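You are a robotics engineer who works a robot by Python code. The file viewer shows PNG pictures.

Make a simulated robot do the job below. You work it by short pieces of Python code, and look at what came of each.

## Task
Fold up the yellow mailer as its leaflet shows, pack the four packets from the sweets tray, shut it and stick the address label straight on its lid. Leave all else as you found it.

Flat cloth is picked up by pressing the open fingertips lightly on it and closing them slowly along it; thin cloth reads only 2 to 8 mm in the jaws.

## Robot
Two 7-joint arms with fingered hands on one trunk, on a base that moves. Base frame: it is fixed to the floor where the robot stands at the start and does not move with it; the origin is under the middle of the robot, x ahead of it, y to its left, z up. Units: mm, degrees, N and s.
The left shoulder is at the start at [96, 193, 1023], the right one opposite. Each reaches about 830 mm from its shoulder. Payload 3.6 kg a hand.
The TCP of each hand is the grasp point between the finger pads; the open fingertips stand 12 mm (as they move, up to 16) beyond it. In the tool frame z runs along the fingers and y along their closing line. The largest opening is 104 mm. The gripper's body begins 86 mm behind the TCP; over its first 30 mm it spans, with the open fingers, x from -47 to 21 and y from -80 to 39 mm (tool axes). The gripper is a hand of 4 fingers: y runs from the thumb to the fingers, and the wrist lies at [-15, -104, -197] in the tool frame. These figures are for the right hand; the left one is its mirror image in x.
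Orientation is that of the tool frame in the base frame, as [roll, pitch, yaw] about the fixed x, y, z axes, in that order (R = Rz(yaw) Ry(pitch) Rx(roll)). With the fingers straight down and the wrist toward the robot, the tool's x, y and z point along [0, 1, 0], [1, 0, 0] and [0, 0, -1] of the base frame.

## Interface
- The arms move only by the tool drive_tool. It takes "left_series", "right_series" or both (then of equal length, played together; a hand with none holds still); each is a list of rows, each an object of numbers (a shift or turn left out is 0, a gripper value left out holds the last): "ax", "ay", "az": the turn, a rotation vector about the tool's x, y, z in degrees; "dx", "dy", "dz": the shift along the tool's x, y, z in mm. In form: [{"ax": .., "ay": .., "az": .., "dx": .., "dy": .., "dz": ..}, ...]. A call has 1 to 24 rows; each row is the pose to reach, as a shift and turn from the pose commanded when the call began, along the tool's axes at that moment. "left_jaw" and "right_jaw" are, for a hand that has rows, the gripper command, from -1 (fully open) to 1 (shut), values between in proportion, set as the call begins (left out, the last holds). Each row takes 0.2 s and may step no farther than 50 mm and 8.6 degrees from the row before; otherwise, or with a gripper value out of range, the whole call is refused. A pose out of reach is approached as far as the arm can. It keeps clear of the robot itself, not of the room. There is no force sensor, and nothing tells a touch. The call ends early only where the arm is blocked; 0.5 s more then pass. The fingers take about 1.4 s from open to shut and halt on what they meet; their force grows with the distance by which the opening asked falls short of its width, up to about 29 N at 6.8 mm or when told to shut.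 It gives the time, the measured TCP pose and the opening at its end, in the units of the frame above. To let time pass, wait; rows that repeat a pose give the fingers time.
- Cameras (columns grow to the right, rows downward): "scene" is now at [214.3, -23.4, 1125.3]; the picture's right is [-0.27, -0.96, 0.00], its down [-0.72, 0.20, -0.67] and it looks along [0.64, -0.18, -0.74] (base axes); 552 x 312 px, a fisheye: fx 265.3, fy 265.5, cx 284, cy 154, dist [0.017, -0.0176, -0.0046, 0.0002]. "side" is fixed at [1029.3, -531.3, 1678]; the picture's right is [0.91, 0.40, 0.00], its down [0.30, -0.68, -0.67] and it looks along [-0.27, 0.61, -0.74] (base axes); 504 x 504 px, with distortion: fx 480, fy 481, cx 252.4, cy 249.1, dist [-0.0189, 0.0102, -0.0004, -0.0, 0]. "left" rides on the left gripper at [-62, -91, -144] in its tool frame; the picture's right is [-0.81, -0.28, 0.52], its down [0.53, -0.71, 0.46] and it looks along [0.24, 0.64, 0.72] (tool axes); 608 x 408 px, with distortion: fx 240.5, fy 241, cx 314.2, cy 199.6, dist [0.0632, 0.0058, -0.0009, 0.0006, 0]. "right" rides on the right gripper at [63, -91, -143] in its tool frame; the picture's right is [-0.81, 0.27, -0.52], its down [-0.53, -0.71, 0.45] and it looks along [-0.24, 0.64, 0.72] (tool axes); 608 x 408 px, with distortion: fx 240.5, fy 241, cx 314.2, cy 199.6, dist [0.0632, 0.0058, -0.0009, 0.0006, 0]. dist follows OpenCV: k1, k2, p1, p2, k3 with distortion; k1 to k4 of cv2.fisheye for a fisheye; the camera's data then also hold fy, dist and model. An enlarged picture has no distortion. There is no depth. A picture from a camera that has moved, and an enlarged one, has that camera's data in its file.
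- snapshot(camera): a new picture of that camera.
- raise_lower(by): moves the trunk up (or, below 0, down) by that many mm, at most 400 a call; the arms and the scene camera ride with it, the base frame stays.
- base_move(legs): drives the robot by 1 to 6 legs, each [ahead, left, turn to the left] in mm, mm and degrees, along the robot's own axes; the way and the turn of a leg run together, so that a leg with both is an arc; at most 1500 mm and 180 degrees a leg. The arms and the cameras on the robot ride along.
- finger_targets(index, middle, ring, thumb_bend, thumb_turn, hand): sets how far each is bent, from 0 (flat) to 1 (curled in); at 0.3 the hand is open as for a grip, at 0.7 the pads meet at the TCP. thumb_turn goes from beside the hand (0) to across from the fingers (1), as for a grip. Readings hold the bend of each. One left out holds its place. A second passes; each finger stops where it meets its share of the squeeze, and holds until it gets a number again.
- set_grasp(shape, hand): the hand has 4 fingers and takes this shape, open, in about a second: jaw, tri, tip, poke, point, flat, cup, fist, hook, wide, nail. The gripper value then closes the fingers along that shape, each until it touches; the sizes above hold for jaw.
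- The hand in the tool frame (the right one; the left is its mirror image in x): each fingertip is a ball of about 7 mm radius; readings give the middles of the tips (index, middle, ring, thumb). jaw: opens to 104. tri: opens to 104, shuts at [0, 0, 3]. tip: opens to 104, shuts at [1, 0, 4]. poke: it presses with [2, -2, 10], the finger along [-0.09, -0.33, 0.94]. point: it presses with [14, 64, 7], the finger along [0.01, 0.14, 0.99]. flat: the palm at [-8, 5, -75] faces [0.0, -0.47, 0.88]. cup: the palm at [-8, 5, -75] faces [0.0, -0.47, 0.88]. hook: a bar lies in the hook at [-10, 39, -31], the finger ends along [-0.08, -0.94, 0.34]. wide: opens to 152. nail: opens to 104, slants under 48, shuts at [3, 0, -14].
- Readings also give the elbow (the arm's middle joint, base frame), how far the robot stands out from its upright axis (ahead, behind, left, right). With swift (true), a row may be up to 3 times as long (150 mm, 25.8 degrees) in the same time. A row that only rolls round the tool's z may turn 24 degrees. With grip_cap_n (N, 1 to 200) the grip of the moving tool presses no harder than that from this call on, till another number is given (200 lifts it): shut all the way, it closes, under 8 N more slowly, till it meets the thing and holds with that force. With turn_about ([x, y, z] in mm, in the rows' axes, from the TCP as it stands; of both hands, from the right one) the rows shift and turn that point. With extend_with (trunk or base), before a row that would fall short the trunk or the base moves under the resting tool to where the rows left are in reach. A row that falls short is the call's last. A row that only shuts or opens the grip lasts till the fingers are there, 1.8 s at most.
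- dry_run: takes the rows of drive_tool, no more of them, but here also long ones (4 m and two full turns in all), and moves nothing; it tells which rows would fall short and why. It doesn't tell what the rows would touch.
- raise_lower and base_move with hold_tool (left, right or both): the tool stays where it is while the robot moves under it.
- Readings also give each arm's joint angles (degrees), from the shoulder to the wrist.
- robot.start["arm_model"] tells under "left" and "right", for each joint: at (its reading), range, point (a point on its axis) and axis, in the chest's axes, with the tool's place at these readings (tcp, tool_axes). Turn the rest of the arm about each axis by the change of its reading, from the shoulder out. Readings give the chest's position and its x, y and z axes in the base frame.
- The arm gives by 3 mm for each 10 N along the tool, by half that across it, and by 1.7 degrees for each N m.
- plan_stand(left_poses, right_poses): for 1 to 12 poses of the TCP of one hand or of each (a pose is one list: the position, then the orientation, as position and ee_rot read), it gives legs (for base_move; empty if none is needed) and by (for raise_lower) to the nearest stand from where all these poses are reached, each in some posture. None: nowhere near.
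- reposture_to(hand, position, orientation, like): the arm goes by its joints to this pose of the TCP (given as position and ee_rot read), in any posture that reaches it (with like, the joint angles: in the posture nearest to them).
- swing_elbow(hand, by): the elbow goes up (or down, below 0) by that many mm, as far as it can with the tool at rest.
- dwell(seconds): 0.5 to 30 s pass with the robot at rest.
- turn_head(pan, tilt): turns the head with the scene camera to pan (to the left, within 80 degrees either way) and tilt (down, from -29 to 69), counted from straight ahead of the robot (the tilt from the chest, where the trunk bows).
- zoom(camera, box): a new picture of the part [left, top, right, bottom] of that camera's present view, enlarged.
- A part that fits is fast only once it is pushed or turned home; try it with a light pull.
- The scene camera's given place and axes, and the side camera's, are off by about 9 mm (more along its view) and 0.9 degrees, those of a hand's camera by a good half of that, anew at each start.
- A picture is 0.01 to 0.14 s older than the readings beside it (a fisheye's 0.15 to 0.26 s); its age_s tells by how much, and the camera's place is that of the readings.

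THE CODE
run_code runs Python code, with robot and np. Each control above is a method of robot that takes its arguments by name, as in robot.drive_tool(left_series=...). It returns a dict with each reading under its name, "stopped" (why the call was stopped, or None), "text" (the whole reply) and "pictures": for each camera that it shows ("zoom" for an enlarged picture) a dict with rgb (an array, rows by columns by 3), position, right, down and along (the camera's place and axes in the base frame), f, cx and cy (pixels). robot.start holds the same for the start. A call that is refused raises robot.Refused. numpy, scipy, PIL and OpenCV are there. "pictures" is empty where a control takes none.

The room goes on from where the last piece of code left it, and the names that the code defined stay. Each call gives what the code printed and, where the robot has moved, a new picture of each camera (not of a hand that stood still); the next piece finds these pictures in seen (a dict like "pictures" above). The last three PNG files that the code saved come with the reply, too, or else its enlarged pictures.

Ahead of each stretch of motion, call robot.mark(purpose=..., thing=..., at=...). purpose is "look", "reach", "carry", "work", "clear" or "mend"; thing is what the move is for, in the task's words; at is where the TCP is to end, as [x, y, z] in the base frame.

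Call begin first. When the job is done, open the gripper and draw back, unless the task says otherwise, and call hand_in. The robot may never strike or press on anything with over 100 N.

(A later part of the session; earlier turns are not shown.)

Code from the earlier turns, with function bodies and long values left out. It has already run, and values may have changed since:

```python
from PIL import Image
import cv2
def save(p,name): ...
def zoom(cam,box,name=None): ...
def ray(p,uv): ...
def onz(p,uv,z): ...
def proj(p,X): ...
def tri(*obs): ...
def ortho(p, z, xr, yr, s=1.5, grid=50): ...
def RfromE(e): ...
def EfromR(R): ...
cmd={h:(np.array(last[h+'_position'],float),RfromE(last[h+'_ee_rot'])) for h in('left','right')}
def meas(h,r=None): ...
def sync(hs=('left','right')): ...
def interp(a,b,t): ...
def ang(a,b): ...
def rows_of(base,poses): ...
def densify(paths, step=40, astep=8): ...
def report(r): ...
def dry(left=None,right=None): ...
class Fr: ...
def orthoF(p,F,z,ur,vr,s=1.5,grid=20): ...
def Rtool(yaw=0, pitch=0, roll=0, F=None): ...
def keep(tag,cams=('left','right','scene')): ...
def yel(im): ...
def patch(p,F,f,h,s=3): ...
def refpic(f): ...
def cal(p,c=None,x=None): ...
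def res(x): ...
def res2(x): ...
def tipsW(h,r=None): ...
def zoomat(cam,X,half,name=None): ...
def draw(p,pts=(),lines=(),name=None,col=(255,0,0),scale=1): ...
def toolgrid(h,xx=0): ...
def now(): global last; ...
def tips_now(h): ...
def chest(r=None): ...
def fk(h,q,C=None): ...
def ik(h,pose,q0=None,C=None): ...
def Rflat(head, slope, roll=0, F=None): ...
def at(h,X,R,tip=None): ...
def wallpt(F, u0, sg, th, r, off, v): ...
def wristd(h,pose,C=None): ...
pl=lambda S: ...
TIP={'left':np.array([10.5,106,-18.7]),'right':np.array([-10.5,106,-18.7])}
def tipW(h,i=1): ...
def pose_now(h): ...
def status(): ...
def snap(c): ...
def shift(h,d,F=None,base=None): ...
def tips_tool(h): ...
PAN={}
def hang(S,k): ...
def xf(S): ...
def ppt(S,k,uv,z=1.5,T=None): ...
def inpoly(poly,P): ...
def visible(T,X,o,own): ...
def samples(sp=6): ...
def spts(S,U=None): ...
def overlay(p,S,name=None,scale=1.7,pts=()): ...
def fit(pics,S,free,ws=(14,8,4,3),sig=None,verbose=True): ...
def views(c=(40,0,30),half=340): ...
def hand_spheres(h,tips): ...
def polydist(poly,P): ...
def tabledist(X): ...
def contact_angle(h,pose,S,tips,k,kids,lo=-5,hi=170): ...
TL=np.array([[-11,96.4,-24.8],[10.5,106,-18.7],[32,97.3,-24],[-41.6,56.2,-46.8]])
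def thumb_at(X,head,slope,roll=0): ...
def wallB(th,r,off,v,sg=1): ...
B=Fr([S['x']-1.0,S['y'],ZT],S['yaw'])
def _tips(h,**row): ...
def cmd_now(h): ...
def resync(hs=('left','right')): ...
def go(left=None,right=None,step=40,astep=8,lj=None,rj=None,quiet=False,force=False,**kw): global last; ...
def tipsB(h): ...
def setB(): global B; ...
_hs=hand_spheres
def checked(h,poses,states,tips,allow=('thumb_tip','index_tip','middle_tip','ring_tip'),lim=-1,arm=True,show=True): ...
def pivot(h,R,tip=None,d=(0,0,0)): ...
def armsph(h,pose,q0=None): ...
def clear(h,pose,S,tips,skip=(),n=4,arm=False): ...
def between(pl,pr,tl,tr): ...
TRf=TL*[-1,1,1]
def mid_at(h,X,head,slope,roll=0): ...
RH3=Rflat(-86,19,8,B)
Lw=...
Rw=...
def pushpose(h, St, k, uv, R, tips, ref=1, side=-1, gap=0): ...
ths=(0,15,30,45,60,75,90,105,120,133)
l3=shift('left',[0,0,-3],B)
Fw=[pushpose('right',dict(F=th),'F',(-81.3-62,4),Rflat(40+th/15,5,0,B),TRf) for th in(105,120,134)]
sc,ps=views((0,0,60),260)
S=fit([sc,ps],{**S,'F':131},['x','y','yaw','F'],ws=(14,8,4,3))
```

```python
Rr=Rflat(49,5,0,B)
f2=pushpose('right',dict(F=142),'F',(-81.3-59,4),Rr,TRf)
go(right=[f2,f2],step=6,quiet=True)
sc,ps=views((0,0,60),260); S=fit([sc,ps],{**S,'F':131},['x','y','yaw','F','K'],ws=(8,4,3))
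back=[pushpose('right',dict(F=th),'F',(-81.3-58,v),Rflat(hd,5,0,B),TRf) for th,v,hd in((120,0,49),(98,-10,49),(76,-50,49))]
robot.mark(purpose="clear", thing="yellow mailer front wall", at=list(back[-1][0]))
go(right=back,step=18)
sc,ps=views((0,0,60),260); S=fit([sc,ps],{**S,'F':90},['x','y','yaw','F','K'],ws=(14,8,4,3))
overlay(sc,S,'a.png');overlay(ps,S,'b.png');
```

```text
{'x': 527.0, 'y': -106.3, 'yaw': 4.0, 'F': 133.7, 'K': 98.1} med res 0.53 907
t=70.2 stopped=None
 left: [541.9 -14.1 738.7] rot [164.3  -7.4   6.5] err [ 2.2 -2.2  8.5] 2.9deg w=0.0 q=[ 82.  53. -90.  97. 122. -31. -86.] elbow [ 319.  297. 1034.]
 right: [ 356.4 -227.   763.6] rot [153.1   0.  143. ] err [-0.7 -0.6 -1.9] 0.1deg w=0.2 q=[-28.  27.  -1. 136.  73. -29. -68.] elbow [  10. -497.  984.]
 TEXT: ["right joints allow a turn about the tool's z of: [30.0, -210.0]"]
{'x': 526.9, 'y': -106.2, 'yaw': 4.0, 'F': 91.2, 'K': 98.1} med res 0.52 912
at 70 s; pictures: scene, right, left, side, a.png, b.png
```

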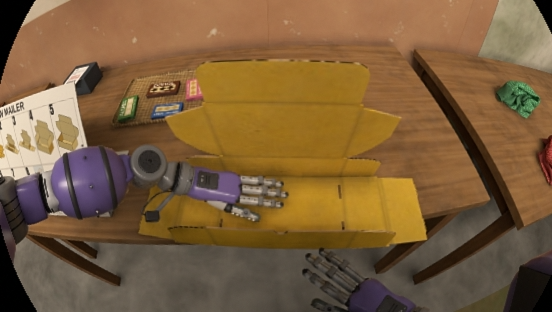

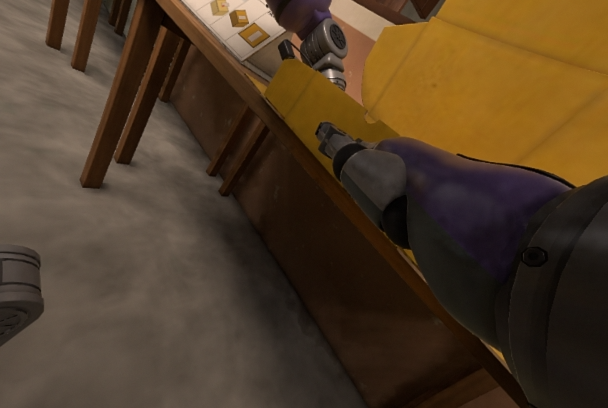

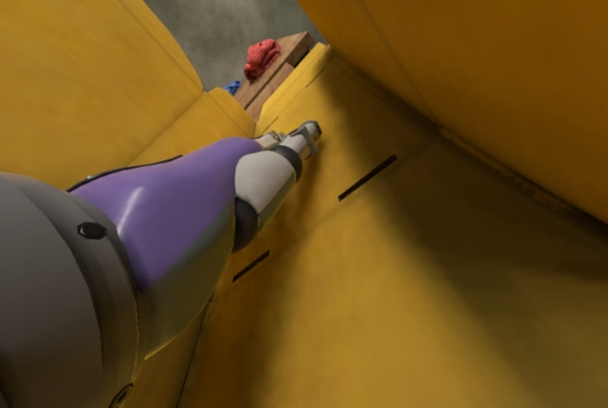

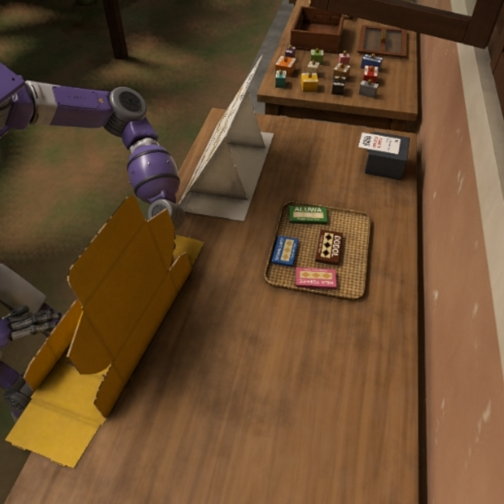

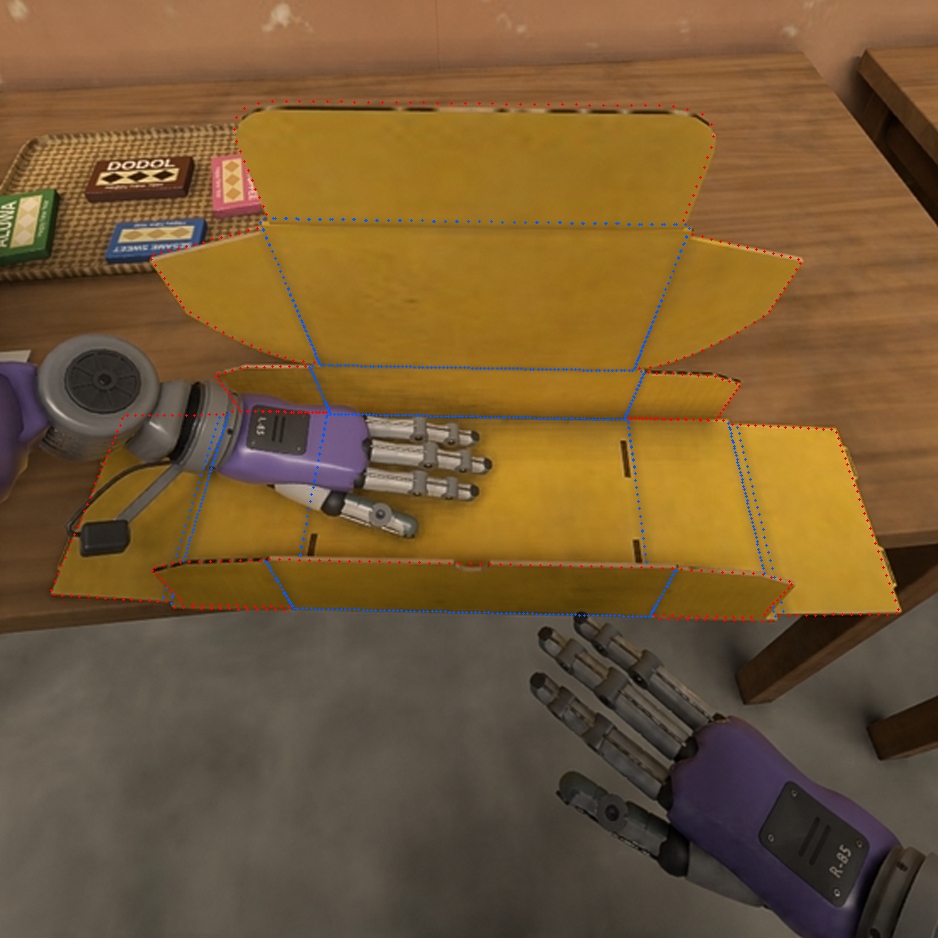

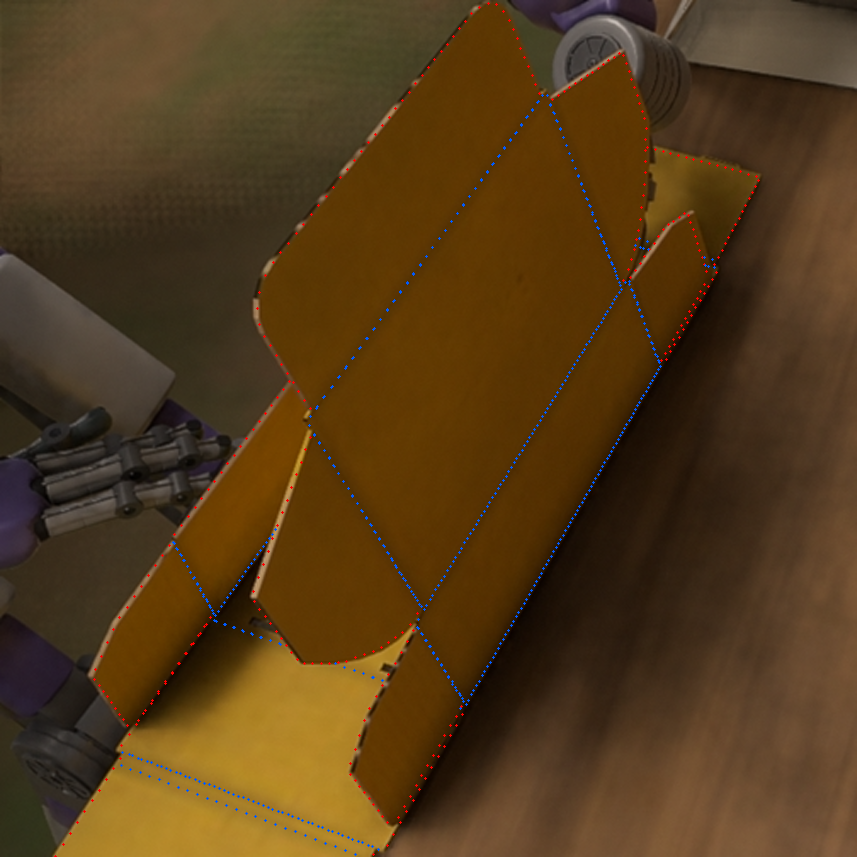

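```python
setB(); S.update(F=91)
def earpose(h,k,phi,head,roll,slope=14,d=57,z=38,tips=None,St={},gap=0):
    g=-1 if k[1]=='F' else 1; s=1 if k[2]=='L' else -1
    return pushpose(h,{**St,k:phi},k,(g*(81.3+z-1.5),s*(123.6+d)),Rflat(head,slope,roll,B),tips if tips is not None else (TRf if h=='right' else TL),gap=gap)
def table(h,poses,states,tips,other=None,n=3):
    q=None
    for p_,st_ in zip(poses,states):
        q,e=ik(h,p_,q); print(st_,B.l(p_[0]+p_[1]@tips[1]),clear(h,p_,{**S,**st_},tips,n=n,arm=True),round(wristd(h,p_)[1]),np.round(q[4:]),round(e,1),'' if other is None else (between(other,p_,TL,tips) if h=='right' else between(p_,other,tips,TRf)))
ph=(-22,0,25,50,75,100,115,127)
Ew=[earpose('right','eFR',p,48+max(p,0)*0.45,70) for p in ph]
table('right',Ew,[dict(eFR=max(p,0)) for p in ph],TRf,pose_now('left'))
dry(right=Ew);
```

```text
{'eFR': 0} [-112.1 -172.4   38.5] [(22.5, 'eFR', 'middle_tip'), (30.5, 'sR', 'ring_tip'), (39.5, 'pR', 'ring_tip')] 340 [121. -55. -28.] 0.0 (202.0, 'index_tip', 'middle_tip')
{'eFR': 0} [ -89.7 -180.6   38.2] [(0.0, 'eFR', 'middle_tip'), (13.7, 'sR', 'ring_tip'), (19.7, 'pR', 'ring_tip')] 350 [122. -55. -26.] 0.0 (197.4, 'index_tip', 'middle_tip')
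{'eFR': 25} [ -64.7 -179.1   37.7] [(-0.0, 'eFR', 'middle_tip'), (10.0, 'sR', 'ring_tip'), (13.4, 'pR', 'ring')] 389 [125. -65. -26.] 0.0 (185.6, 'index_tip', 'middle_tip')
{'eFR': 50} [ -42.8 -167.1   37.3] [(-0.0, 'eFR', 'middle_tip'), (9.7, 'sR', 'ring_tip'), (15.3, 'table', 'ring_tip')] 427 [123. -77. -25.] 0.0 (165.9, 'middle_tip', 'middle_tip')
{'eFR': 75} [ -27.9 -147.    37.1] [(0.0, 'eFR', 'middle_tip'), (9.4, 'sR', 'ring_tip'), (12.4, 'table', 'ring_tip')] 460 [119. -89. -24.] 0.0 (141.9, 'middle_tip', 'middle_tip')
{'eFR': 100} [ -23.  -122.6   37. ] [(-0.0, 'eFR', 'middle_tip'), (9.3, 'sR', 'ring_tip'), (12.0, 'base', 'ring_tip')] 488 [ 114. -100.  -25.] 0.0 (117.9, 'middle_tip', 'middle_tip')
{'eFR': 115} [ -25.2 -107.7   37. ] [(0.0, 'eFR', 'middle_tip'), (9.3, 'base', 'ring_tip'), (10.2, 'sR', 'ring_tip')] 502 [ 112. -106.  -26.] 0.0 (105.9, 'middle_tip', 'middle_tip')
{'eFR': 127} [-29.7 -96.5  37.1] [(0.0, 'eFR', 'middle_tip'), (9.4, 'base', 'ring_tip'), (12.4, 'table', 'ring_tip')] 511 [ 110. -110.  -28.] 0.0 (97.5, 'index_tip', 'middle_tip')
every row is in reach
right fingertips at the last pose, as now bent (base frame): [[495.0, -214.0, 835.0], [505.0, -205.0, 814.0], [516.0, -216.0, 796.0], [500.0, -253.0, 873.0]]
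at 70 s; pictures: scene, side
```

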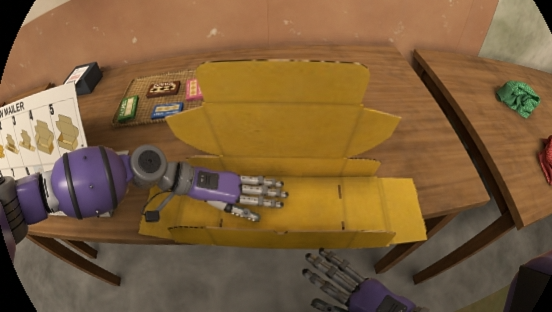

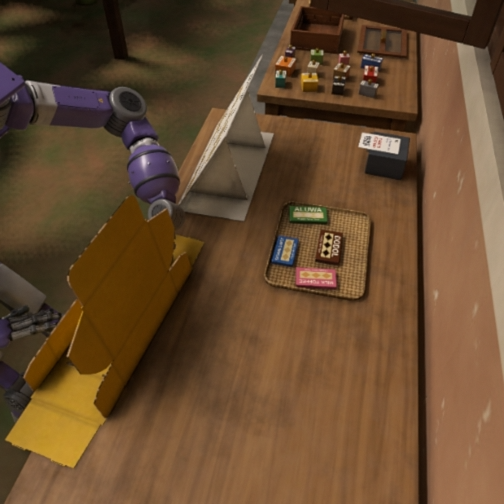

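```python
Ew=[earpose('right','eFR',p,48+max(p,0)*0.37,70) for p in ph]
robot.mark(purpose="work", thing="yellow mailer right front ear", at=list(Ew[-1][0]))
go(right=Ew,step=[30]+[14]*7); status()
sc,ps=views((0,-90,40),170); S=fit([sc,ps],{**S,'eFR':123},['x','y','yaw','F','K','eFR'],ws=(14,8,4,3))
overlay(sc,S,'a.png');overlay(ps,S,'b.png');
```

```text
t=75.3 stopped=None
 left: [541.9 -14.3 738.8] rot [164.4  -7.4   6.5] err [ 2.2 -2.4  8.6] 2.8deg w=95.6 q=[ 82.  53. -90.  97. 122. -31. -86.] elbow [ 317.  298. 1034.]
 right: [ 446.2 -297.5  817.2] rot [-176.6  -65.8  155.7] err [-0.  -1.7 -1.9] 0.4deg w=0.2 q=[ 42.  44. -25.  85. 115. -97. -24.] elbow [ 308. -534.  943.]
 TEXT: ["right joints allow a turn about the tool's z of: [200.0, -50.0]"]
left pos [542.7 -13.3 738. ] err [ 3.  -1.4  7.8] rot err [-2.8 -0.2  0.6] tip err [ 3.8  0.9 12.6]
right pos [ 446.2 -297.4  817.8] err [ 0.  -1.6 -1.3] rot err [ 0.4  0.1 -0.2] tip err [ 0.4 -1.8 -0.7]
{'x': 526.0, 'y': -107.0, 'yaw': 4.3, 'F': 92.0, 'K': 97.8, 'eFR': 126.4} med res 0.57 498
at 75 s; pictures: scene, right, left, side, a.png, b.png
```

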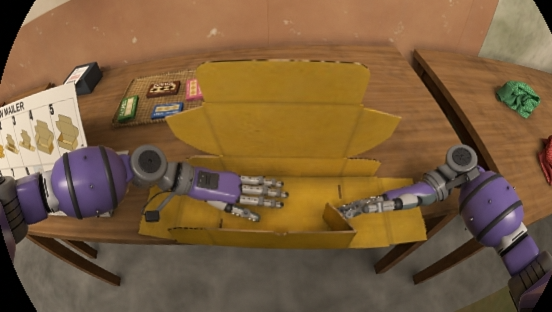

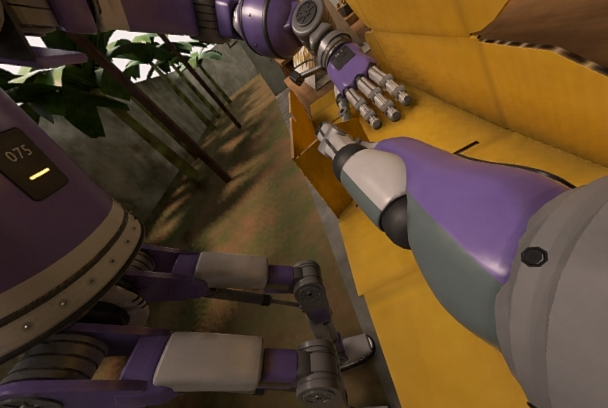

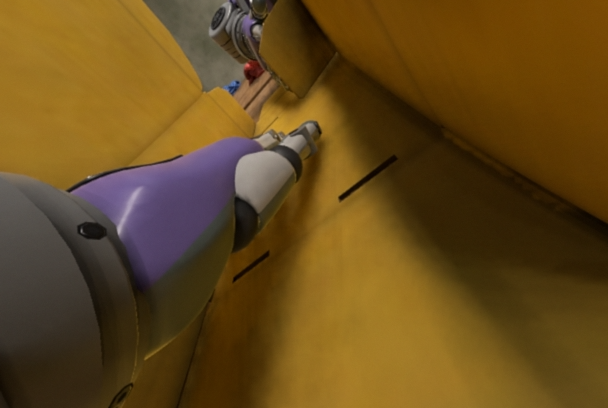

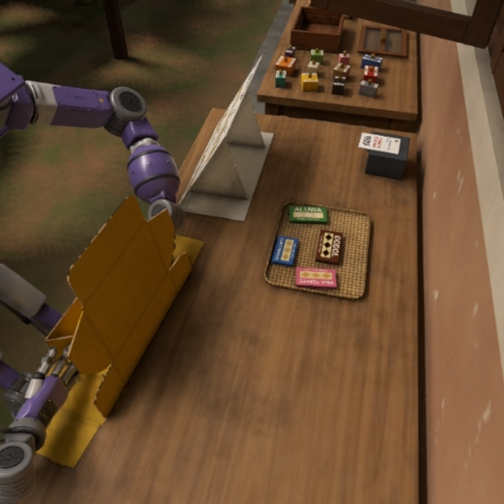

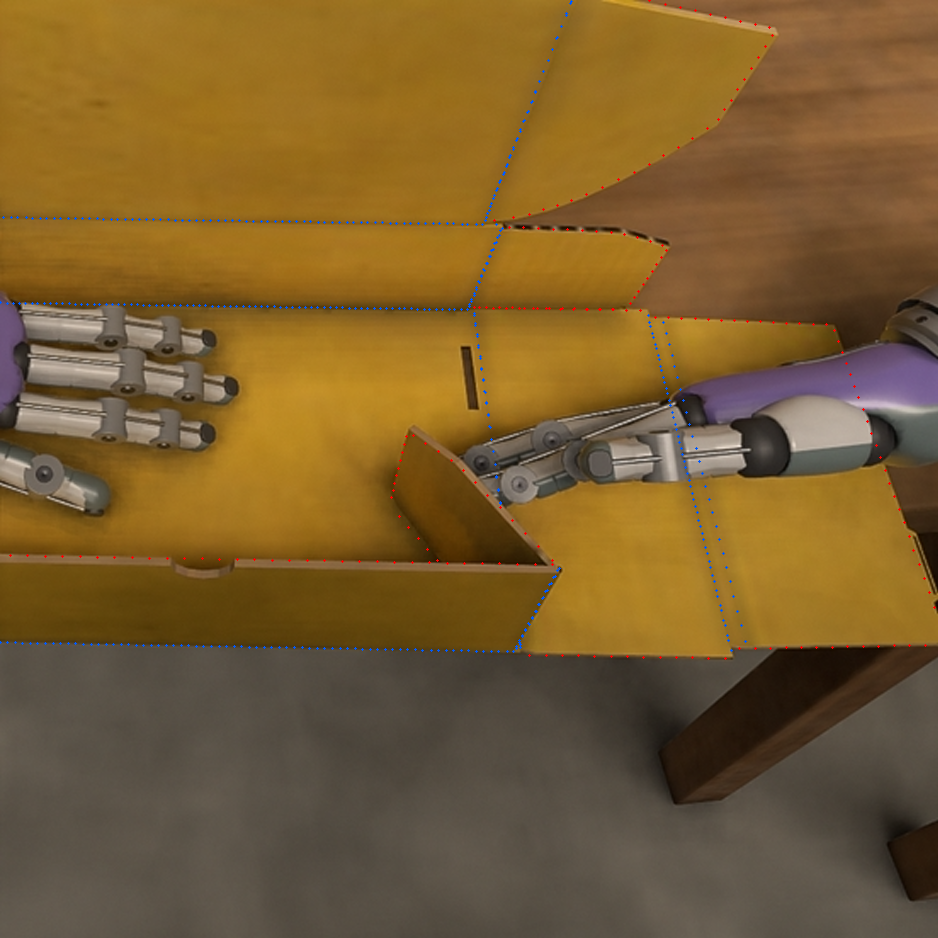

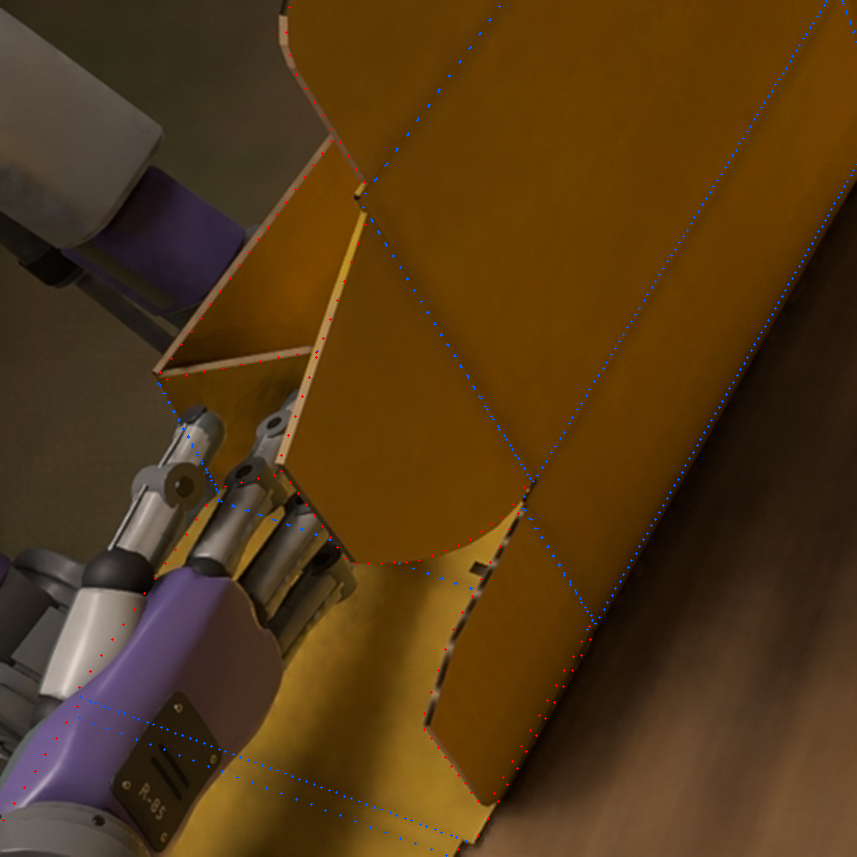

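```python
setB()
out=[earpose('right','eFR',100,90,70),mid_at('right',[-12,-165,38],86,14,70),mid_at('right',[40,-222,38],80,14,70)]
robot.mark(purpose="reach", thing="yellow mailer right back ear", at=list(out[-1][0]))
go(right=out,step=[14,20,35])
sc,ps=views((0,-90,40),170); S=fit([sc,ps],{**S,'eFR':85},['x','y','yaw','F','K','eFR'],ws=(14,8,4,3))
overlay(sc,S,'a.png'); setB()
ph=(0,20,45,70,95,115,128); Ks=(98,95,93,92,92,92,92)
Ew=[mid_at('right',[92,-222,38],78,14,70)]+[earpose('right','eKR',p,80-p*0.1,70,St=dict(K=k)) for p,k in zip(ph,Ks)]
table('right',Ew,[{}]+[dict(eKR=p,K=k) for p,k in zip(ph,Ks)],TRf,pose_now('left'))
dry(right=Ew);
```

```text
t=77.1 stopped=None
 left: [541.8 -14.3 738.9] rot [164.3  -7.4   6.5] err [ 2.1 -2.4  8.7] 2.9deg w=0.0 q=[ 82.  53. -90.  97. 122. -31. -86.] elbow [ 321.  298. 1035.]
 right: [ 503.1 -397.4  819.4] rot [-176.2  -65.8  141.1] err [-0.3  1.7 -0.6] 0.2deg w=0.2 q=[  46.   49.  -18.   65.  119. -102.  -32.] elbow [ 320. -553.  967.]
 TEXT: ["right joints allow a turn about the tool's z of: [180.0, -20.0]"]
{'x': 526.1, 'y': -107.0, 'yaw': 4.2, 'F': 91.3, 'K': 97.8, 'eFR': 82.3} med res 0.57 545
{} [  92. -222.   38.] [(13.3, 'table', 'ring_tip'), (17.6, 'iR', 'ring_tip'), (18.4, 'eKR', 'middle_tip')] 568 [ 114. -105.  -34.] 0.0 (212.7, 'middle_tip', 'middle_tip')
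{'eKR': 0, 'K': 98} [  91.5 -180.6   39.8] [(-0.1, 'eKR', 'index'), (15.1, 'table', 'ring_tip'), (16.1, 'sR', 'ring_tip')] 554 [ 114. -102.  -29.] 0.0 (173.6, 'middle_tip', 'middle_tip')
{'eKR': 20, 'K': 95} [  71.4 -181.8   37.3] [(0.1, 'eKR', 'index_tip'), (9.6, 'sR', 'ring_tip'), (12.6, 'table', 'ring_tip')] 534 [116. -97. -27.] 0.0 (169.0, 'middle_tip', 'middle_tip')
{'eKR': 45, 'K': 93} [  47.  -171.8   36.3] [(-0.2, 'eKR', 'index_tip'), (8.6, 'sR', 'ring_tip'), (11.6, 'table', 'ring_tip')] 504 [119. -91. -24.] 0.0 (155.3, 'middle_tip', 'middle_tip')
{'eKR': 70, 'K': 92} [  29.6 -151.6   36.2] [(0.0, 'eKR', 'middle_tip'), (8.5, 'sR', 'ring_tip'), (11.5, 'table', 'ring_tip')] 474 [119. -84. -21.] 0.0 (134.7, 'middle_tip', 'middle_tip')
{'eKR': 95, 'K': 92} [  22.5 -127.6   36. ] [(0.0, 'eKR', 'middle_tip'), (8.3, 'eFR', 'index'), (8.3, 'sR', 'ring_tip')] 451 [117. -77. -18.] 0.0 (111.5, 'middle_tip', 'middle_tip')
{'eKR': 115, 'K': 92} [  24.6 -107.7   36. ] [(0.0, 'eKR', 'middle_tip'), (2.7, 'eFR', 'index'), (8.4, 'base', 'ring_tip')] 437 [115. -73. -15.] 0.0 (92.0, 'middle_tip', 'middle_tip')
{'eKR': 128, 'K': 92} [ 29.6 -95.6  36.2] [(-0.0, 'eKR', 'middle_tip'), (2.9, 'eFR', 'index'), (8.5, 'base', 'ring_tip')] 432 [114. -70. -12.] 0.0 (80.2, 'middle_tip', 'middle_tip')
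every row is in reach
right fingertips at the last pose, as now bent (base frame): [[549.0, -203.0, 834.0], [563.0, -201.0, 813.0], [565.0, -216.0, 795.0], [530.0, -236.0, 872.0]]
at 77 s; pictures: scene, right, left, side, a.png
```

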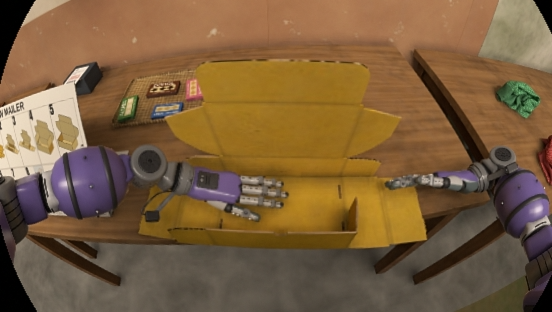

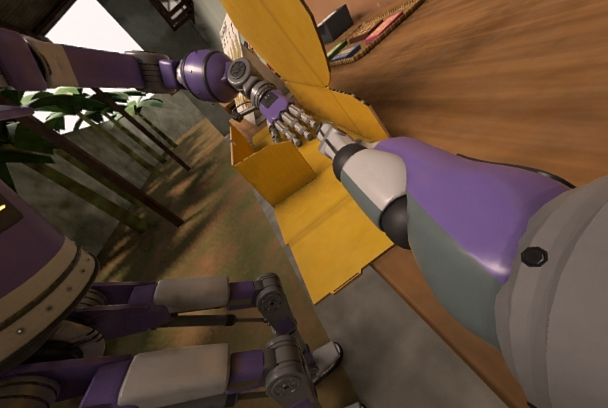

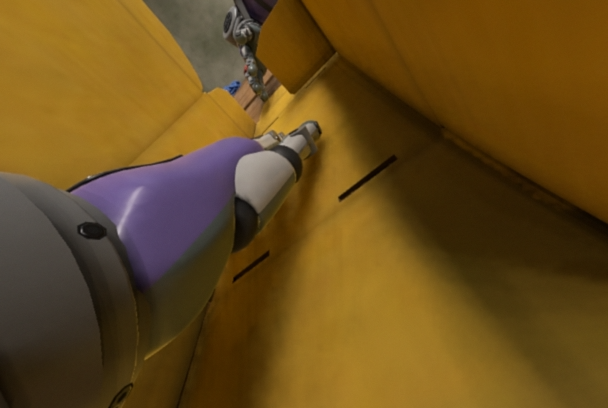

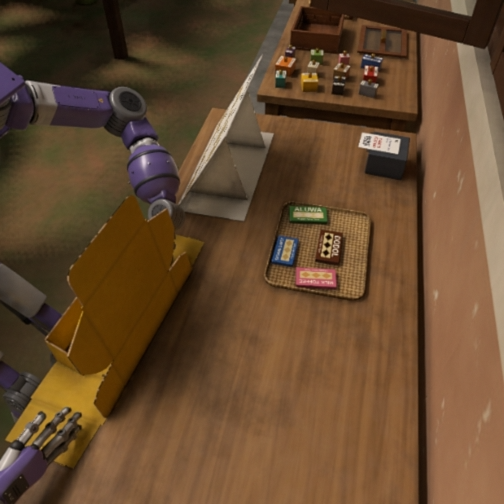

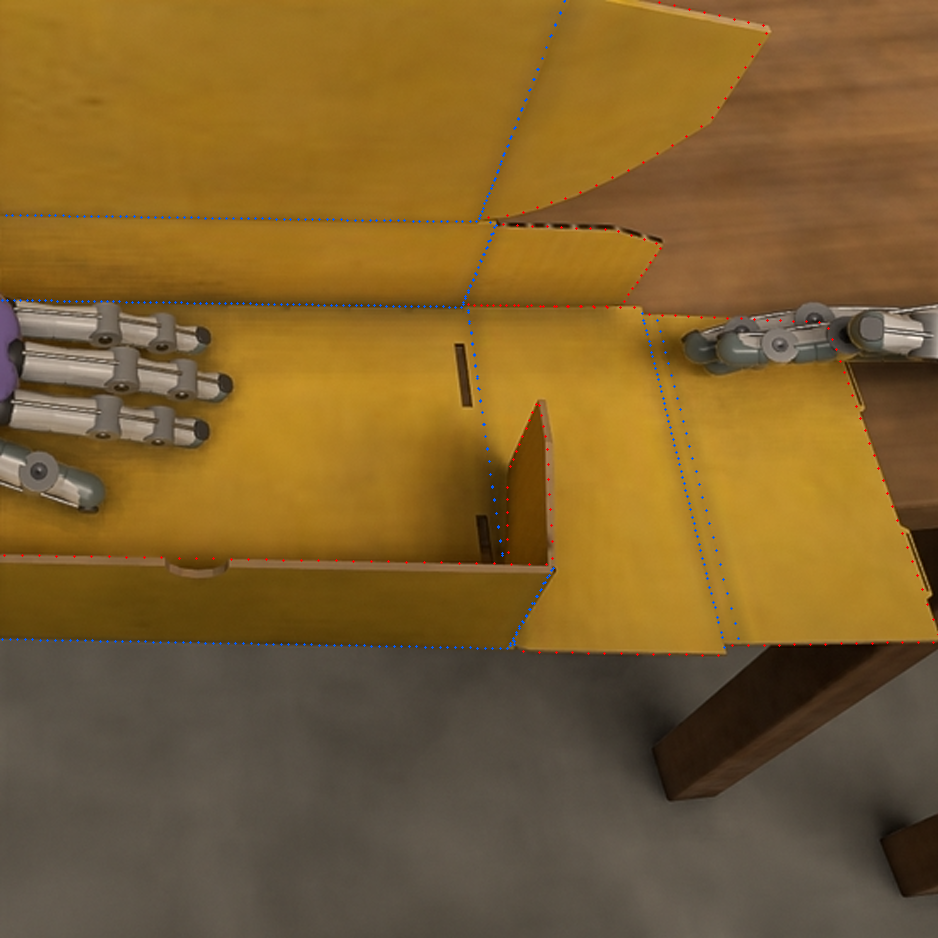

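```python
Pl,Rl=pose_now('left'); tipL=tipsB('left')[1]; print(tipL)
for hd,sl,ro in((-90,30,4),(-93,30,4),(-93,35,4),(-95,32,4),(-92,38,0)):
    p_=at('left',B.w([tipL[0],tipL[1],10]),Rflat(hd,sl-2.5,ro,B))
    print(hd,sl,[(k,clear('left',p_,{**S,'K':k},TL,arm=True,n=3,skip=('base','table'))) for k in(90,)],round(wristd('left',p_)[1]))
print(clear('left',(Pl,Rl),S,TL,arm=True,n=3,skip=('base','table')))
za=zoomat('side',B.w([40,200,130]),130,'a.png'); zb=zoomat('scene',B.w([40,200,130]),130)
N,C,r_=_hs('left',TL); Xw=C[(N=='wrist')|(N=='flange')]@Rl.T+Pl
def circ(p,X,r,name,scale=1.5):
    im=cv2.resize(np.asarray(p['rgb']).astype(np.uint8),None,fx=scale,fy=scale)
    for x_,rr in zip(X,r):
        u=proj(p,x_)*scale; cv2.circle(im,(int(u[0]),int(u[1])),int(rr*p['f']*scale/((x_-p['position'])@p['along'])),(0,255,0),1)
    Image.fromarray(im).save(name)
Xa,ra=armsph('left',(Pl,Rl))
circ(zb,np.vstack([C@Rl.T+Pl,Xa[:4]]),np.r_[r_,ra[:4]],'b.png');circ(za,np.vstack([C@Rl.T+Pl,Xa[:4]]),np.r_[r_,ra[:4]],'a.png')
```

```text
[32.4 -4.3  8.9]
-90 30 [(90, [(-3.8, 'wL', 'wrist'), (16.3, 'K', 'palm'), (17.0, 'eKL', 'palm')])] 433
-93 30 [(90, [(-11.8, 'wL', 'wrist'), (10.1, 'eKL', 'palm'), (10.3, 'K', 'palm')])] 443
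-93 35 [(90, [(-23.0, 'wL', 'wrist'), (10.6, 'lid', 'palm'), (11.1, 'K', 'palm')])] 433
-95 32 [(90, [(-21.2, 'wL', 'wrist'), (6.3, 'K', 'palm'), (6.3, 'lid', 'palm')])] 445
-92 38 [(90, [(-25.9, 'wL', 'wrist'), (12.1, 'lid', 'palm'), (12.8, 'K', 'palm')])] 427
[(8.8, 'eFL', 'cam'), (18.1, 'K', 'ring_tip'), (18.7, 'sL', 'thumb')]
at 77 s; pictures: scene, side, b.png, a.png
```

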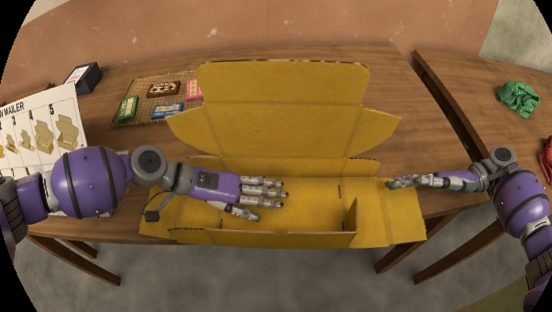

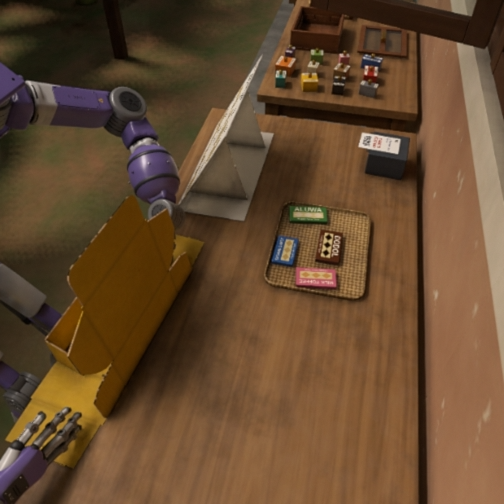

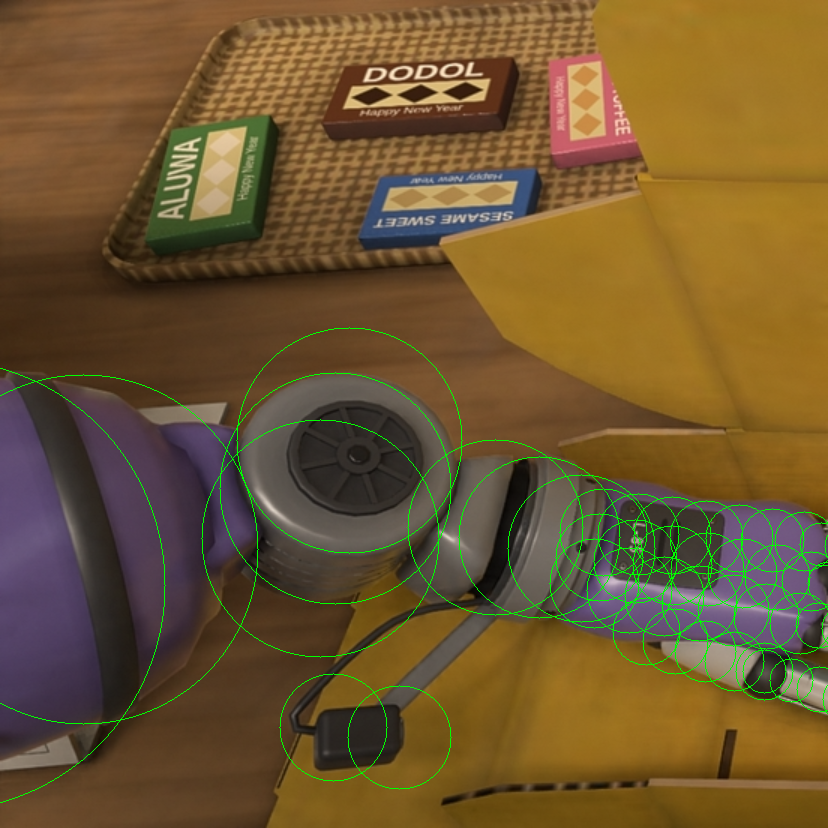

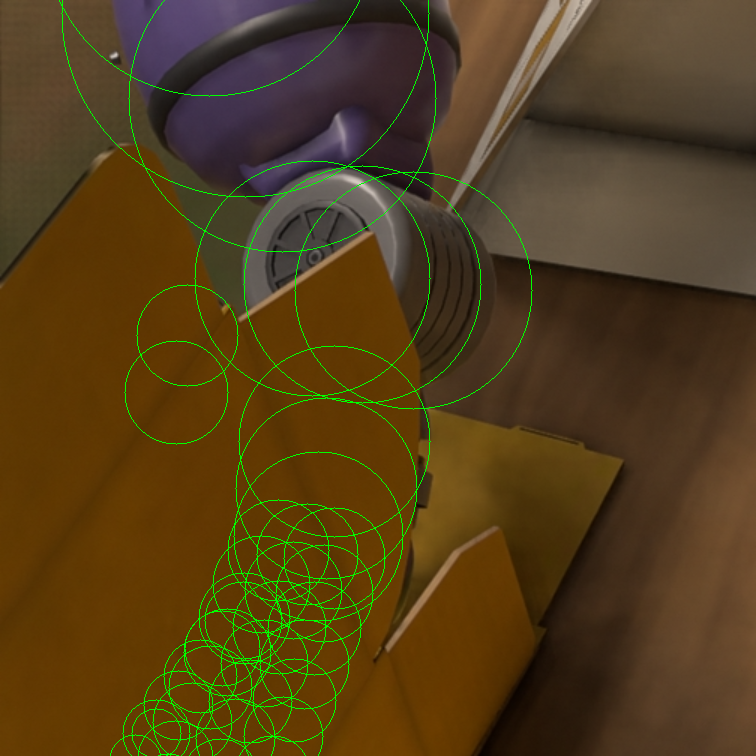

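```python
tc=B.l(cmd['left'][0]+cmd['left'][1]@TIP['left']); print(tc)
la=pivot('left',Rflat(-83,38,3,B),d=(0,0,3)); lb=pivot('left',Rflat(-93.5,38,3,B),d=(0,0,3))
for p_ in(la,lb):
    q,e=ik('left',p_); print(B.l(fk('left',q)[2][5]),clear('left',(p_[0]+[0,0,8],p_[1]),{**S,'K':89},TL,arm=True,n=5,skip=('base','table')))
rs=mid_at('right',[98,-222,26],80,16,35)
robot.mark(purpose="reach", thing="yellow mailer right back ear", at=list(rs[0]))
go(left=[la,lb],right=[mid_at('right',[75,-226,34],80,15,50),rs],astep=4); status()
sc,ps=views((20,0,130),330); S=fit([sc,ps],{**S,'K':91},['x','y','yaw','K','lid','wL','eFR'],ws=(14,8,4,3))
overlay(sc,S,'a.png');overlay(ps,S,'b.png');
```

```text
[27.9 -5.2 -4. ]
[  7.2 184.2 198.7] [(13.8, 'wL', 'wrist'), (24.2, 'K', 'ring_tip'), (32.9, 'lid', 'palm'), (41.0, 'F', 'thumb_tip'), (41.5, 'eKL', 'palm')]
[ 42.  184.8 198.7] [(-21.0, 'wL', 'wrist'), (15.6, 'lid', 'palm'), (16.9, 'K', 'palm'), (24.8, 'eKL', 'palm'), (41.0, 'tuck', 'wrist')]
t=79.6 stopped=None
 left: [545.9  -3.5 774. ] rot [-176.1   -2.9   -0.4] err [-0.3 -0.9  5.9] 2.3deg w=96.1 q=[ 105.   47. -107.  102.  101.  -40.  -54.] elbow [ 379.  281. 1101.]
 right: [ 580.4 -406.3  775.4] rot [167.3 -33.6 163.6] err [-1.   0.8  1.3] 0.3deg w=0.2 q=[ 57.  44. -20.  56. 103. -97. -64.] elbow [ 362. -527.  974.]
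 TEXT: ["left joints allow a turn about the tool's z of: [160.0, -180.0]", "right joints allow a turn about the tool's z of: [210.0, -20.0]"]
left pos [548.   -1.8 772.8] err [1.8 0.8 4.7] rot err [-2.3 -0.5  0.6] tip err [2.9 1.3 9. ]
right pos [ 580.5 -405.8  775.2] err [-0.9  1.4  1.1] rot err [0.1 0.3 0.3] tip err [-1.2  1.6  1. ]
{'x': 526.7, 'y': -106.5, 'yaw': 3.9, 'K': 89.7, 'lid': 1.3, 'wL': -0.5, 'eFR': 81.1} med res 0.48 991
at 80 s; pictures: scene, right, left, side, a.png, b.png
```

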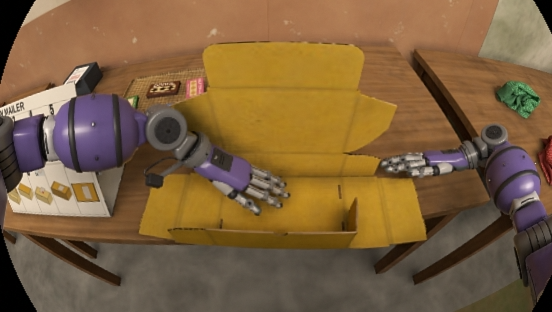

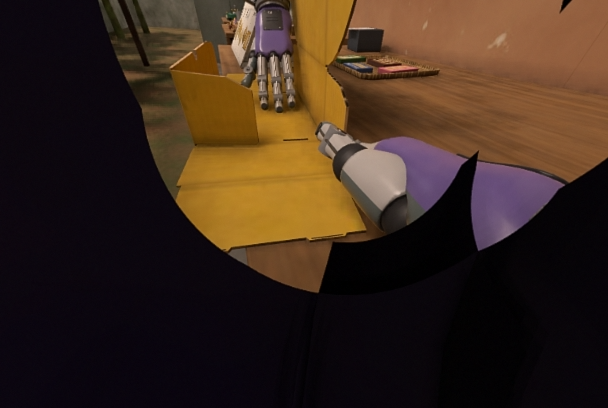

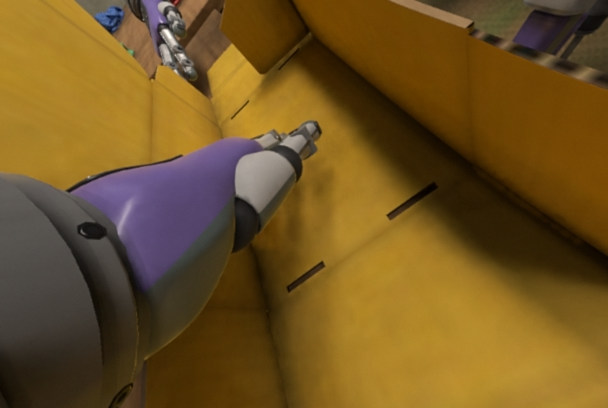

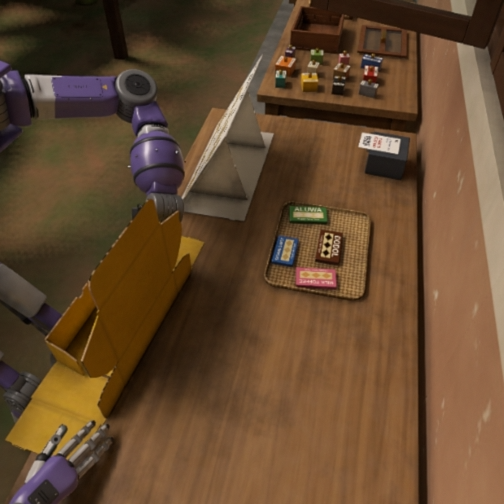

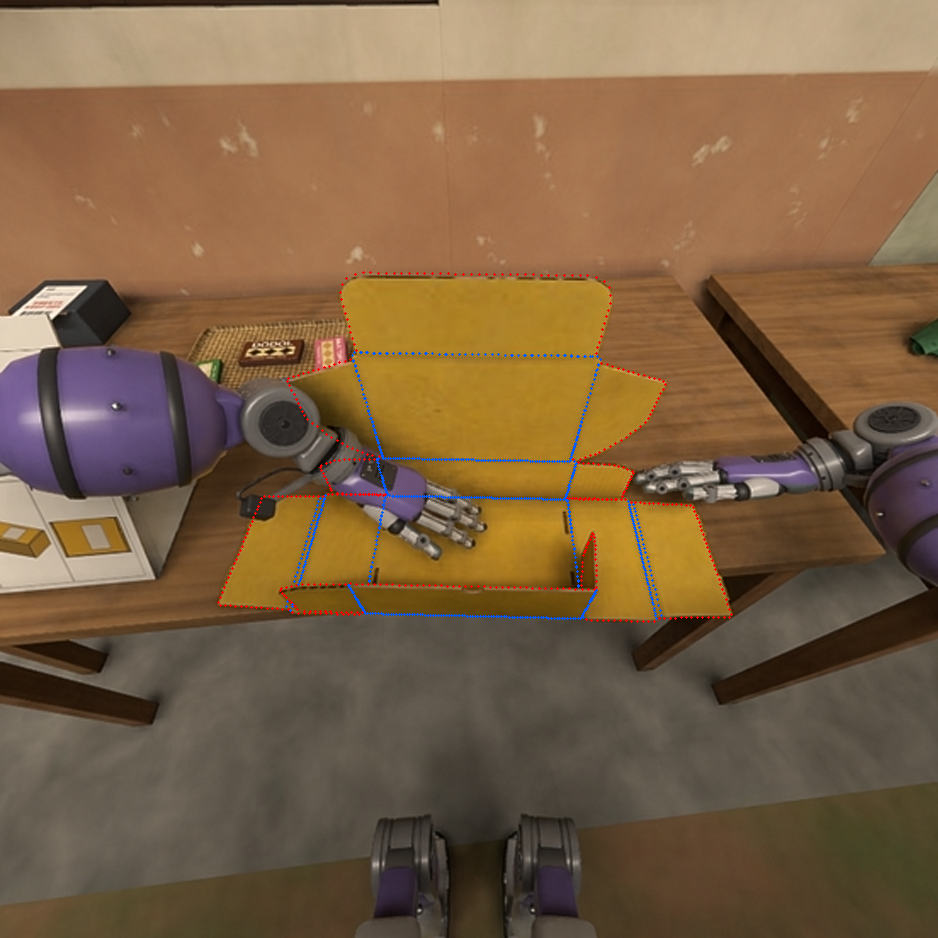

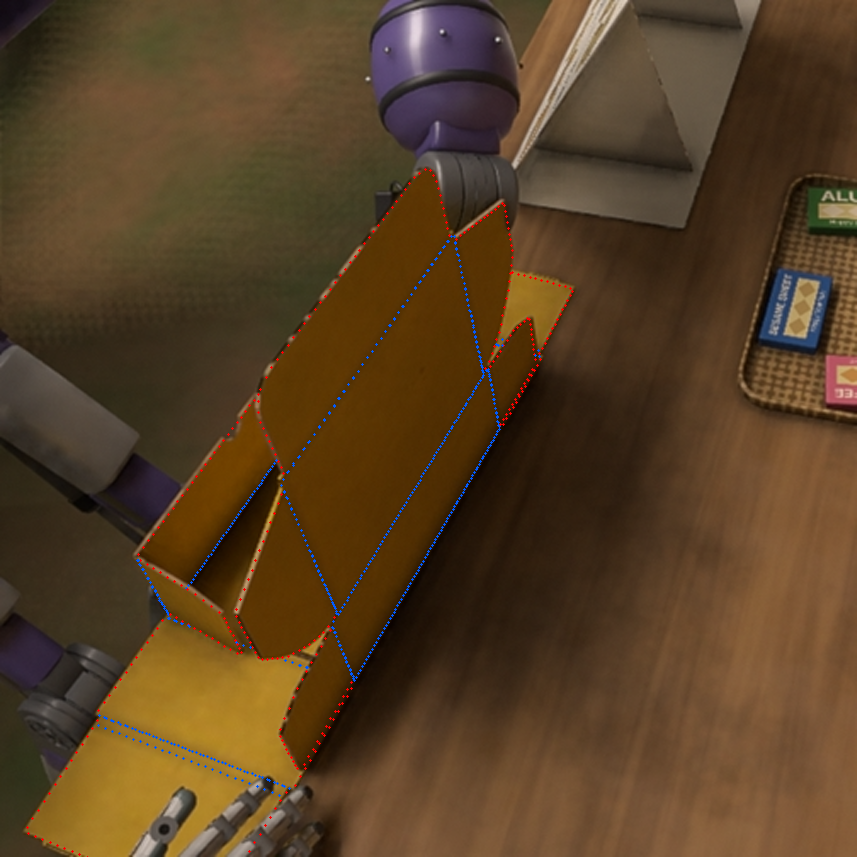

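```python
setB(); S.update(K=90,lid=0,wL=0)
spec=((0,82,42,28),(20,80,52,30),(45,78,64,33),(70,76,74,35),(95,74,80,36),(115,72,82,36),(130,70,82,36))
Ew=[earpose('right','eKR',p,hd,ro,z=z,d=60) for p,hd,ro,z in spec]
table('right',Ew,[dict(eKR=s_[0]) for s_ in spec],TRf,pose_now('left'))
checked('right',Ew,[dict(eKR=s_[0]) for s_ in spec],TRf,show=False)
robot.mark(purpose="work", thing="yellow mailer right back ear", at=list(Ew[-1][0]))
go(right=Ew,step=14); status()
sc,ps=views((0,-90,40),170); S=fit([sc,ps],{**S,'eKR':126},['x','y','yaw','F','K','eFR','eKR'],ws=(14,8,4,3))
overlay(sc,S,'a.png');
```

```text
{'eKR': 0} [ 108.6 -183.6   28. ] [(0.3, 'eKR', 'index'), (8.9, 'table', 'ring_tip'), (28.2, 'sR', 'middle_tip')] 564 [103. -98. -58.] 0.0 (179.8, 'ring_tip', 'middle_tip')
{'eKR': 20} [  80.5 -187.1   30. ] [(0.2, 'eKR', 'index_tip'), (7.8, 'sR', 'ring_tip'), (8.5, 'table', 'ring_tip')] 543 [109. -97. -45.] 0.0 (175.8, 'middle_tip', 'middle_tip')
{'eKR': 45} [  48.4 -175.6   33. ] [(0.1, 'eKR', 'index_tip'), (6.2, 'sR', 'ring_tip'), (9.2, 'table', 'ring_tip')] 513 [116. -93. -31.] 0.0 (158.9, 'middle_tip', 'middle_tip')
{'eKR': 70} [  28.  -152.6   35. ] [(0.0, 'eKR', 'middle_tip'), (6.9, 'sR', 'ring_tip'), (9.9, 'table', 'ring_tip')] 486 [120. -88. -19.] 0.0 (135.6, 'middle_tip', 'middle_tip')
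{'eKR': 95} [  20.7 -127.3   36. ] [(-0.0, 'eKR', 'middle_tip'), (7.4, 'sR', 'ring_tip'), (10.4, 'table', 'ring_tip')] 466 [121. -82. -11.] 0.0 (111.4, 'middle_tip', 'middle_tip')
{'eKR': 115} [  23.1 -106.4   36. ] [(-0.0, 'eKR', 'middle_tip'), (7.2, 'eFR', 'index'), (7.3, 'base', 'ring_tip')] 453 [120. -77.  -7.] 0.0 (91.0, 'middle_tip', 'middle_tip')
{'eKR': 130} [ 29.6 -91.9  36. ] [(0.0, 'eKR', 'middle_tip'), (7.3, 'base', 'ring_tip'), (7.7, 'eFR', 'index')] 446 [119. -74.  -5.] 0.0 (76.9, 'middle_tip', 'middle_tip')
t=84.1 stopped=None
 left: [546.3  -3.9 772.9] rot [-176.1   -2.9   -0.9] err [ 0.1 -1.3  4.8] 2.2deg w=0.1 q=[ 106.   47. -107.  102.  102.  -40.  -54.] elbow [ 379.  281. 1101.]
 right: [ 470.5 -250.5  833.4] rot [-150.3  -73.8  103.3] err [-0.6  0.1  0.7] 0.3deg w=0.2 q=[ 29.  46. -17.  96. 120. -73.  -5.] elbow [ 256. -545.  940.]
 TEXT: ["right joints allow a turn about the tool's z of: [180.0, -80.0]"]
left pos [546.9  -1.9 771.5] err [0.7 0.7 3.4] rot err [-2.3 -0.6  0.1] tip err [0.7 1.1 7.7]
right pos [ 470.  -251.2  832.2] err [-1.1 -0.7 -0.5] rot err [ 0.1  0.4 -0.1] tip err [-1.2 -0.8 -1.1]
{'x': 523.6, 'y': -100.5, 'yaw': 7.9, 'F': 90.6, 'K': 92.1, 'eFR': 82.1, 'eKR': 124.3} med res 0.54 442
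at 84 s; pictures: scene, right, left, side, a.png
```

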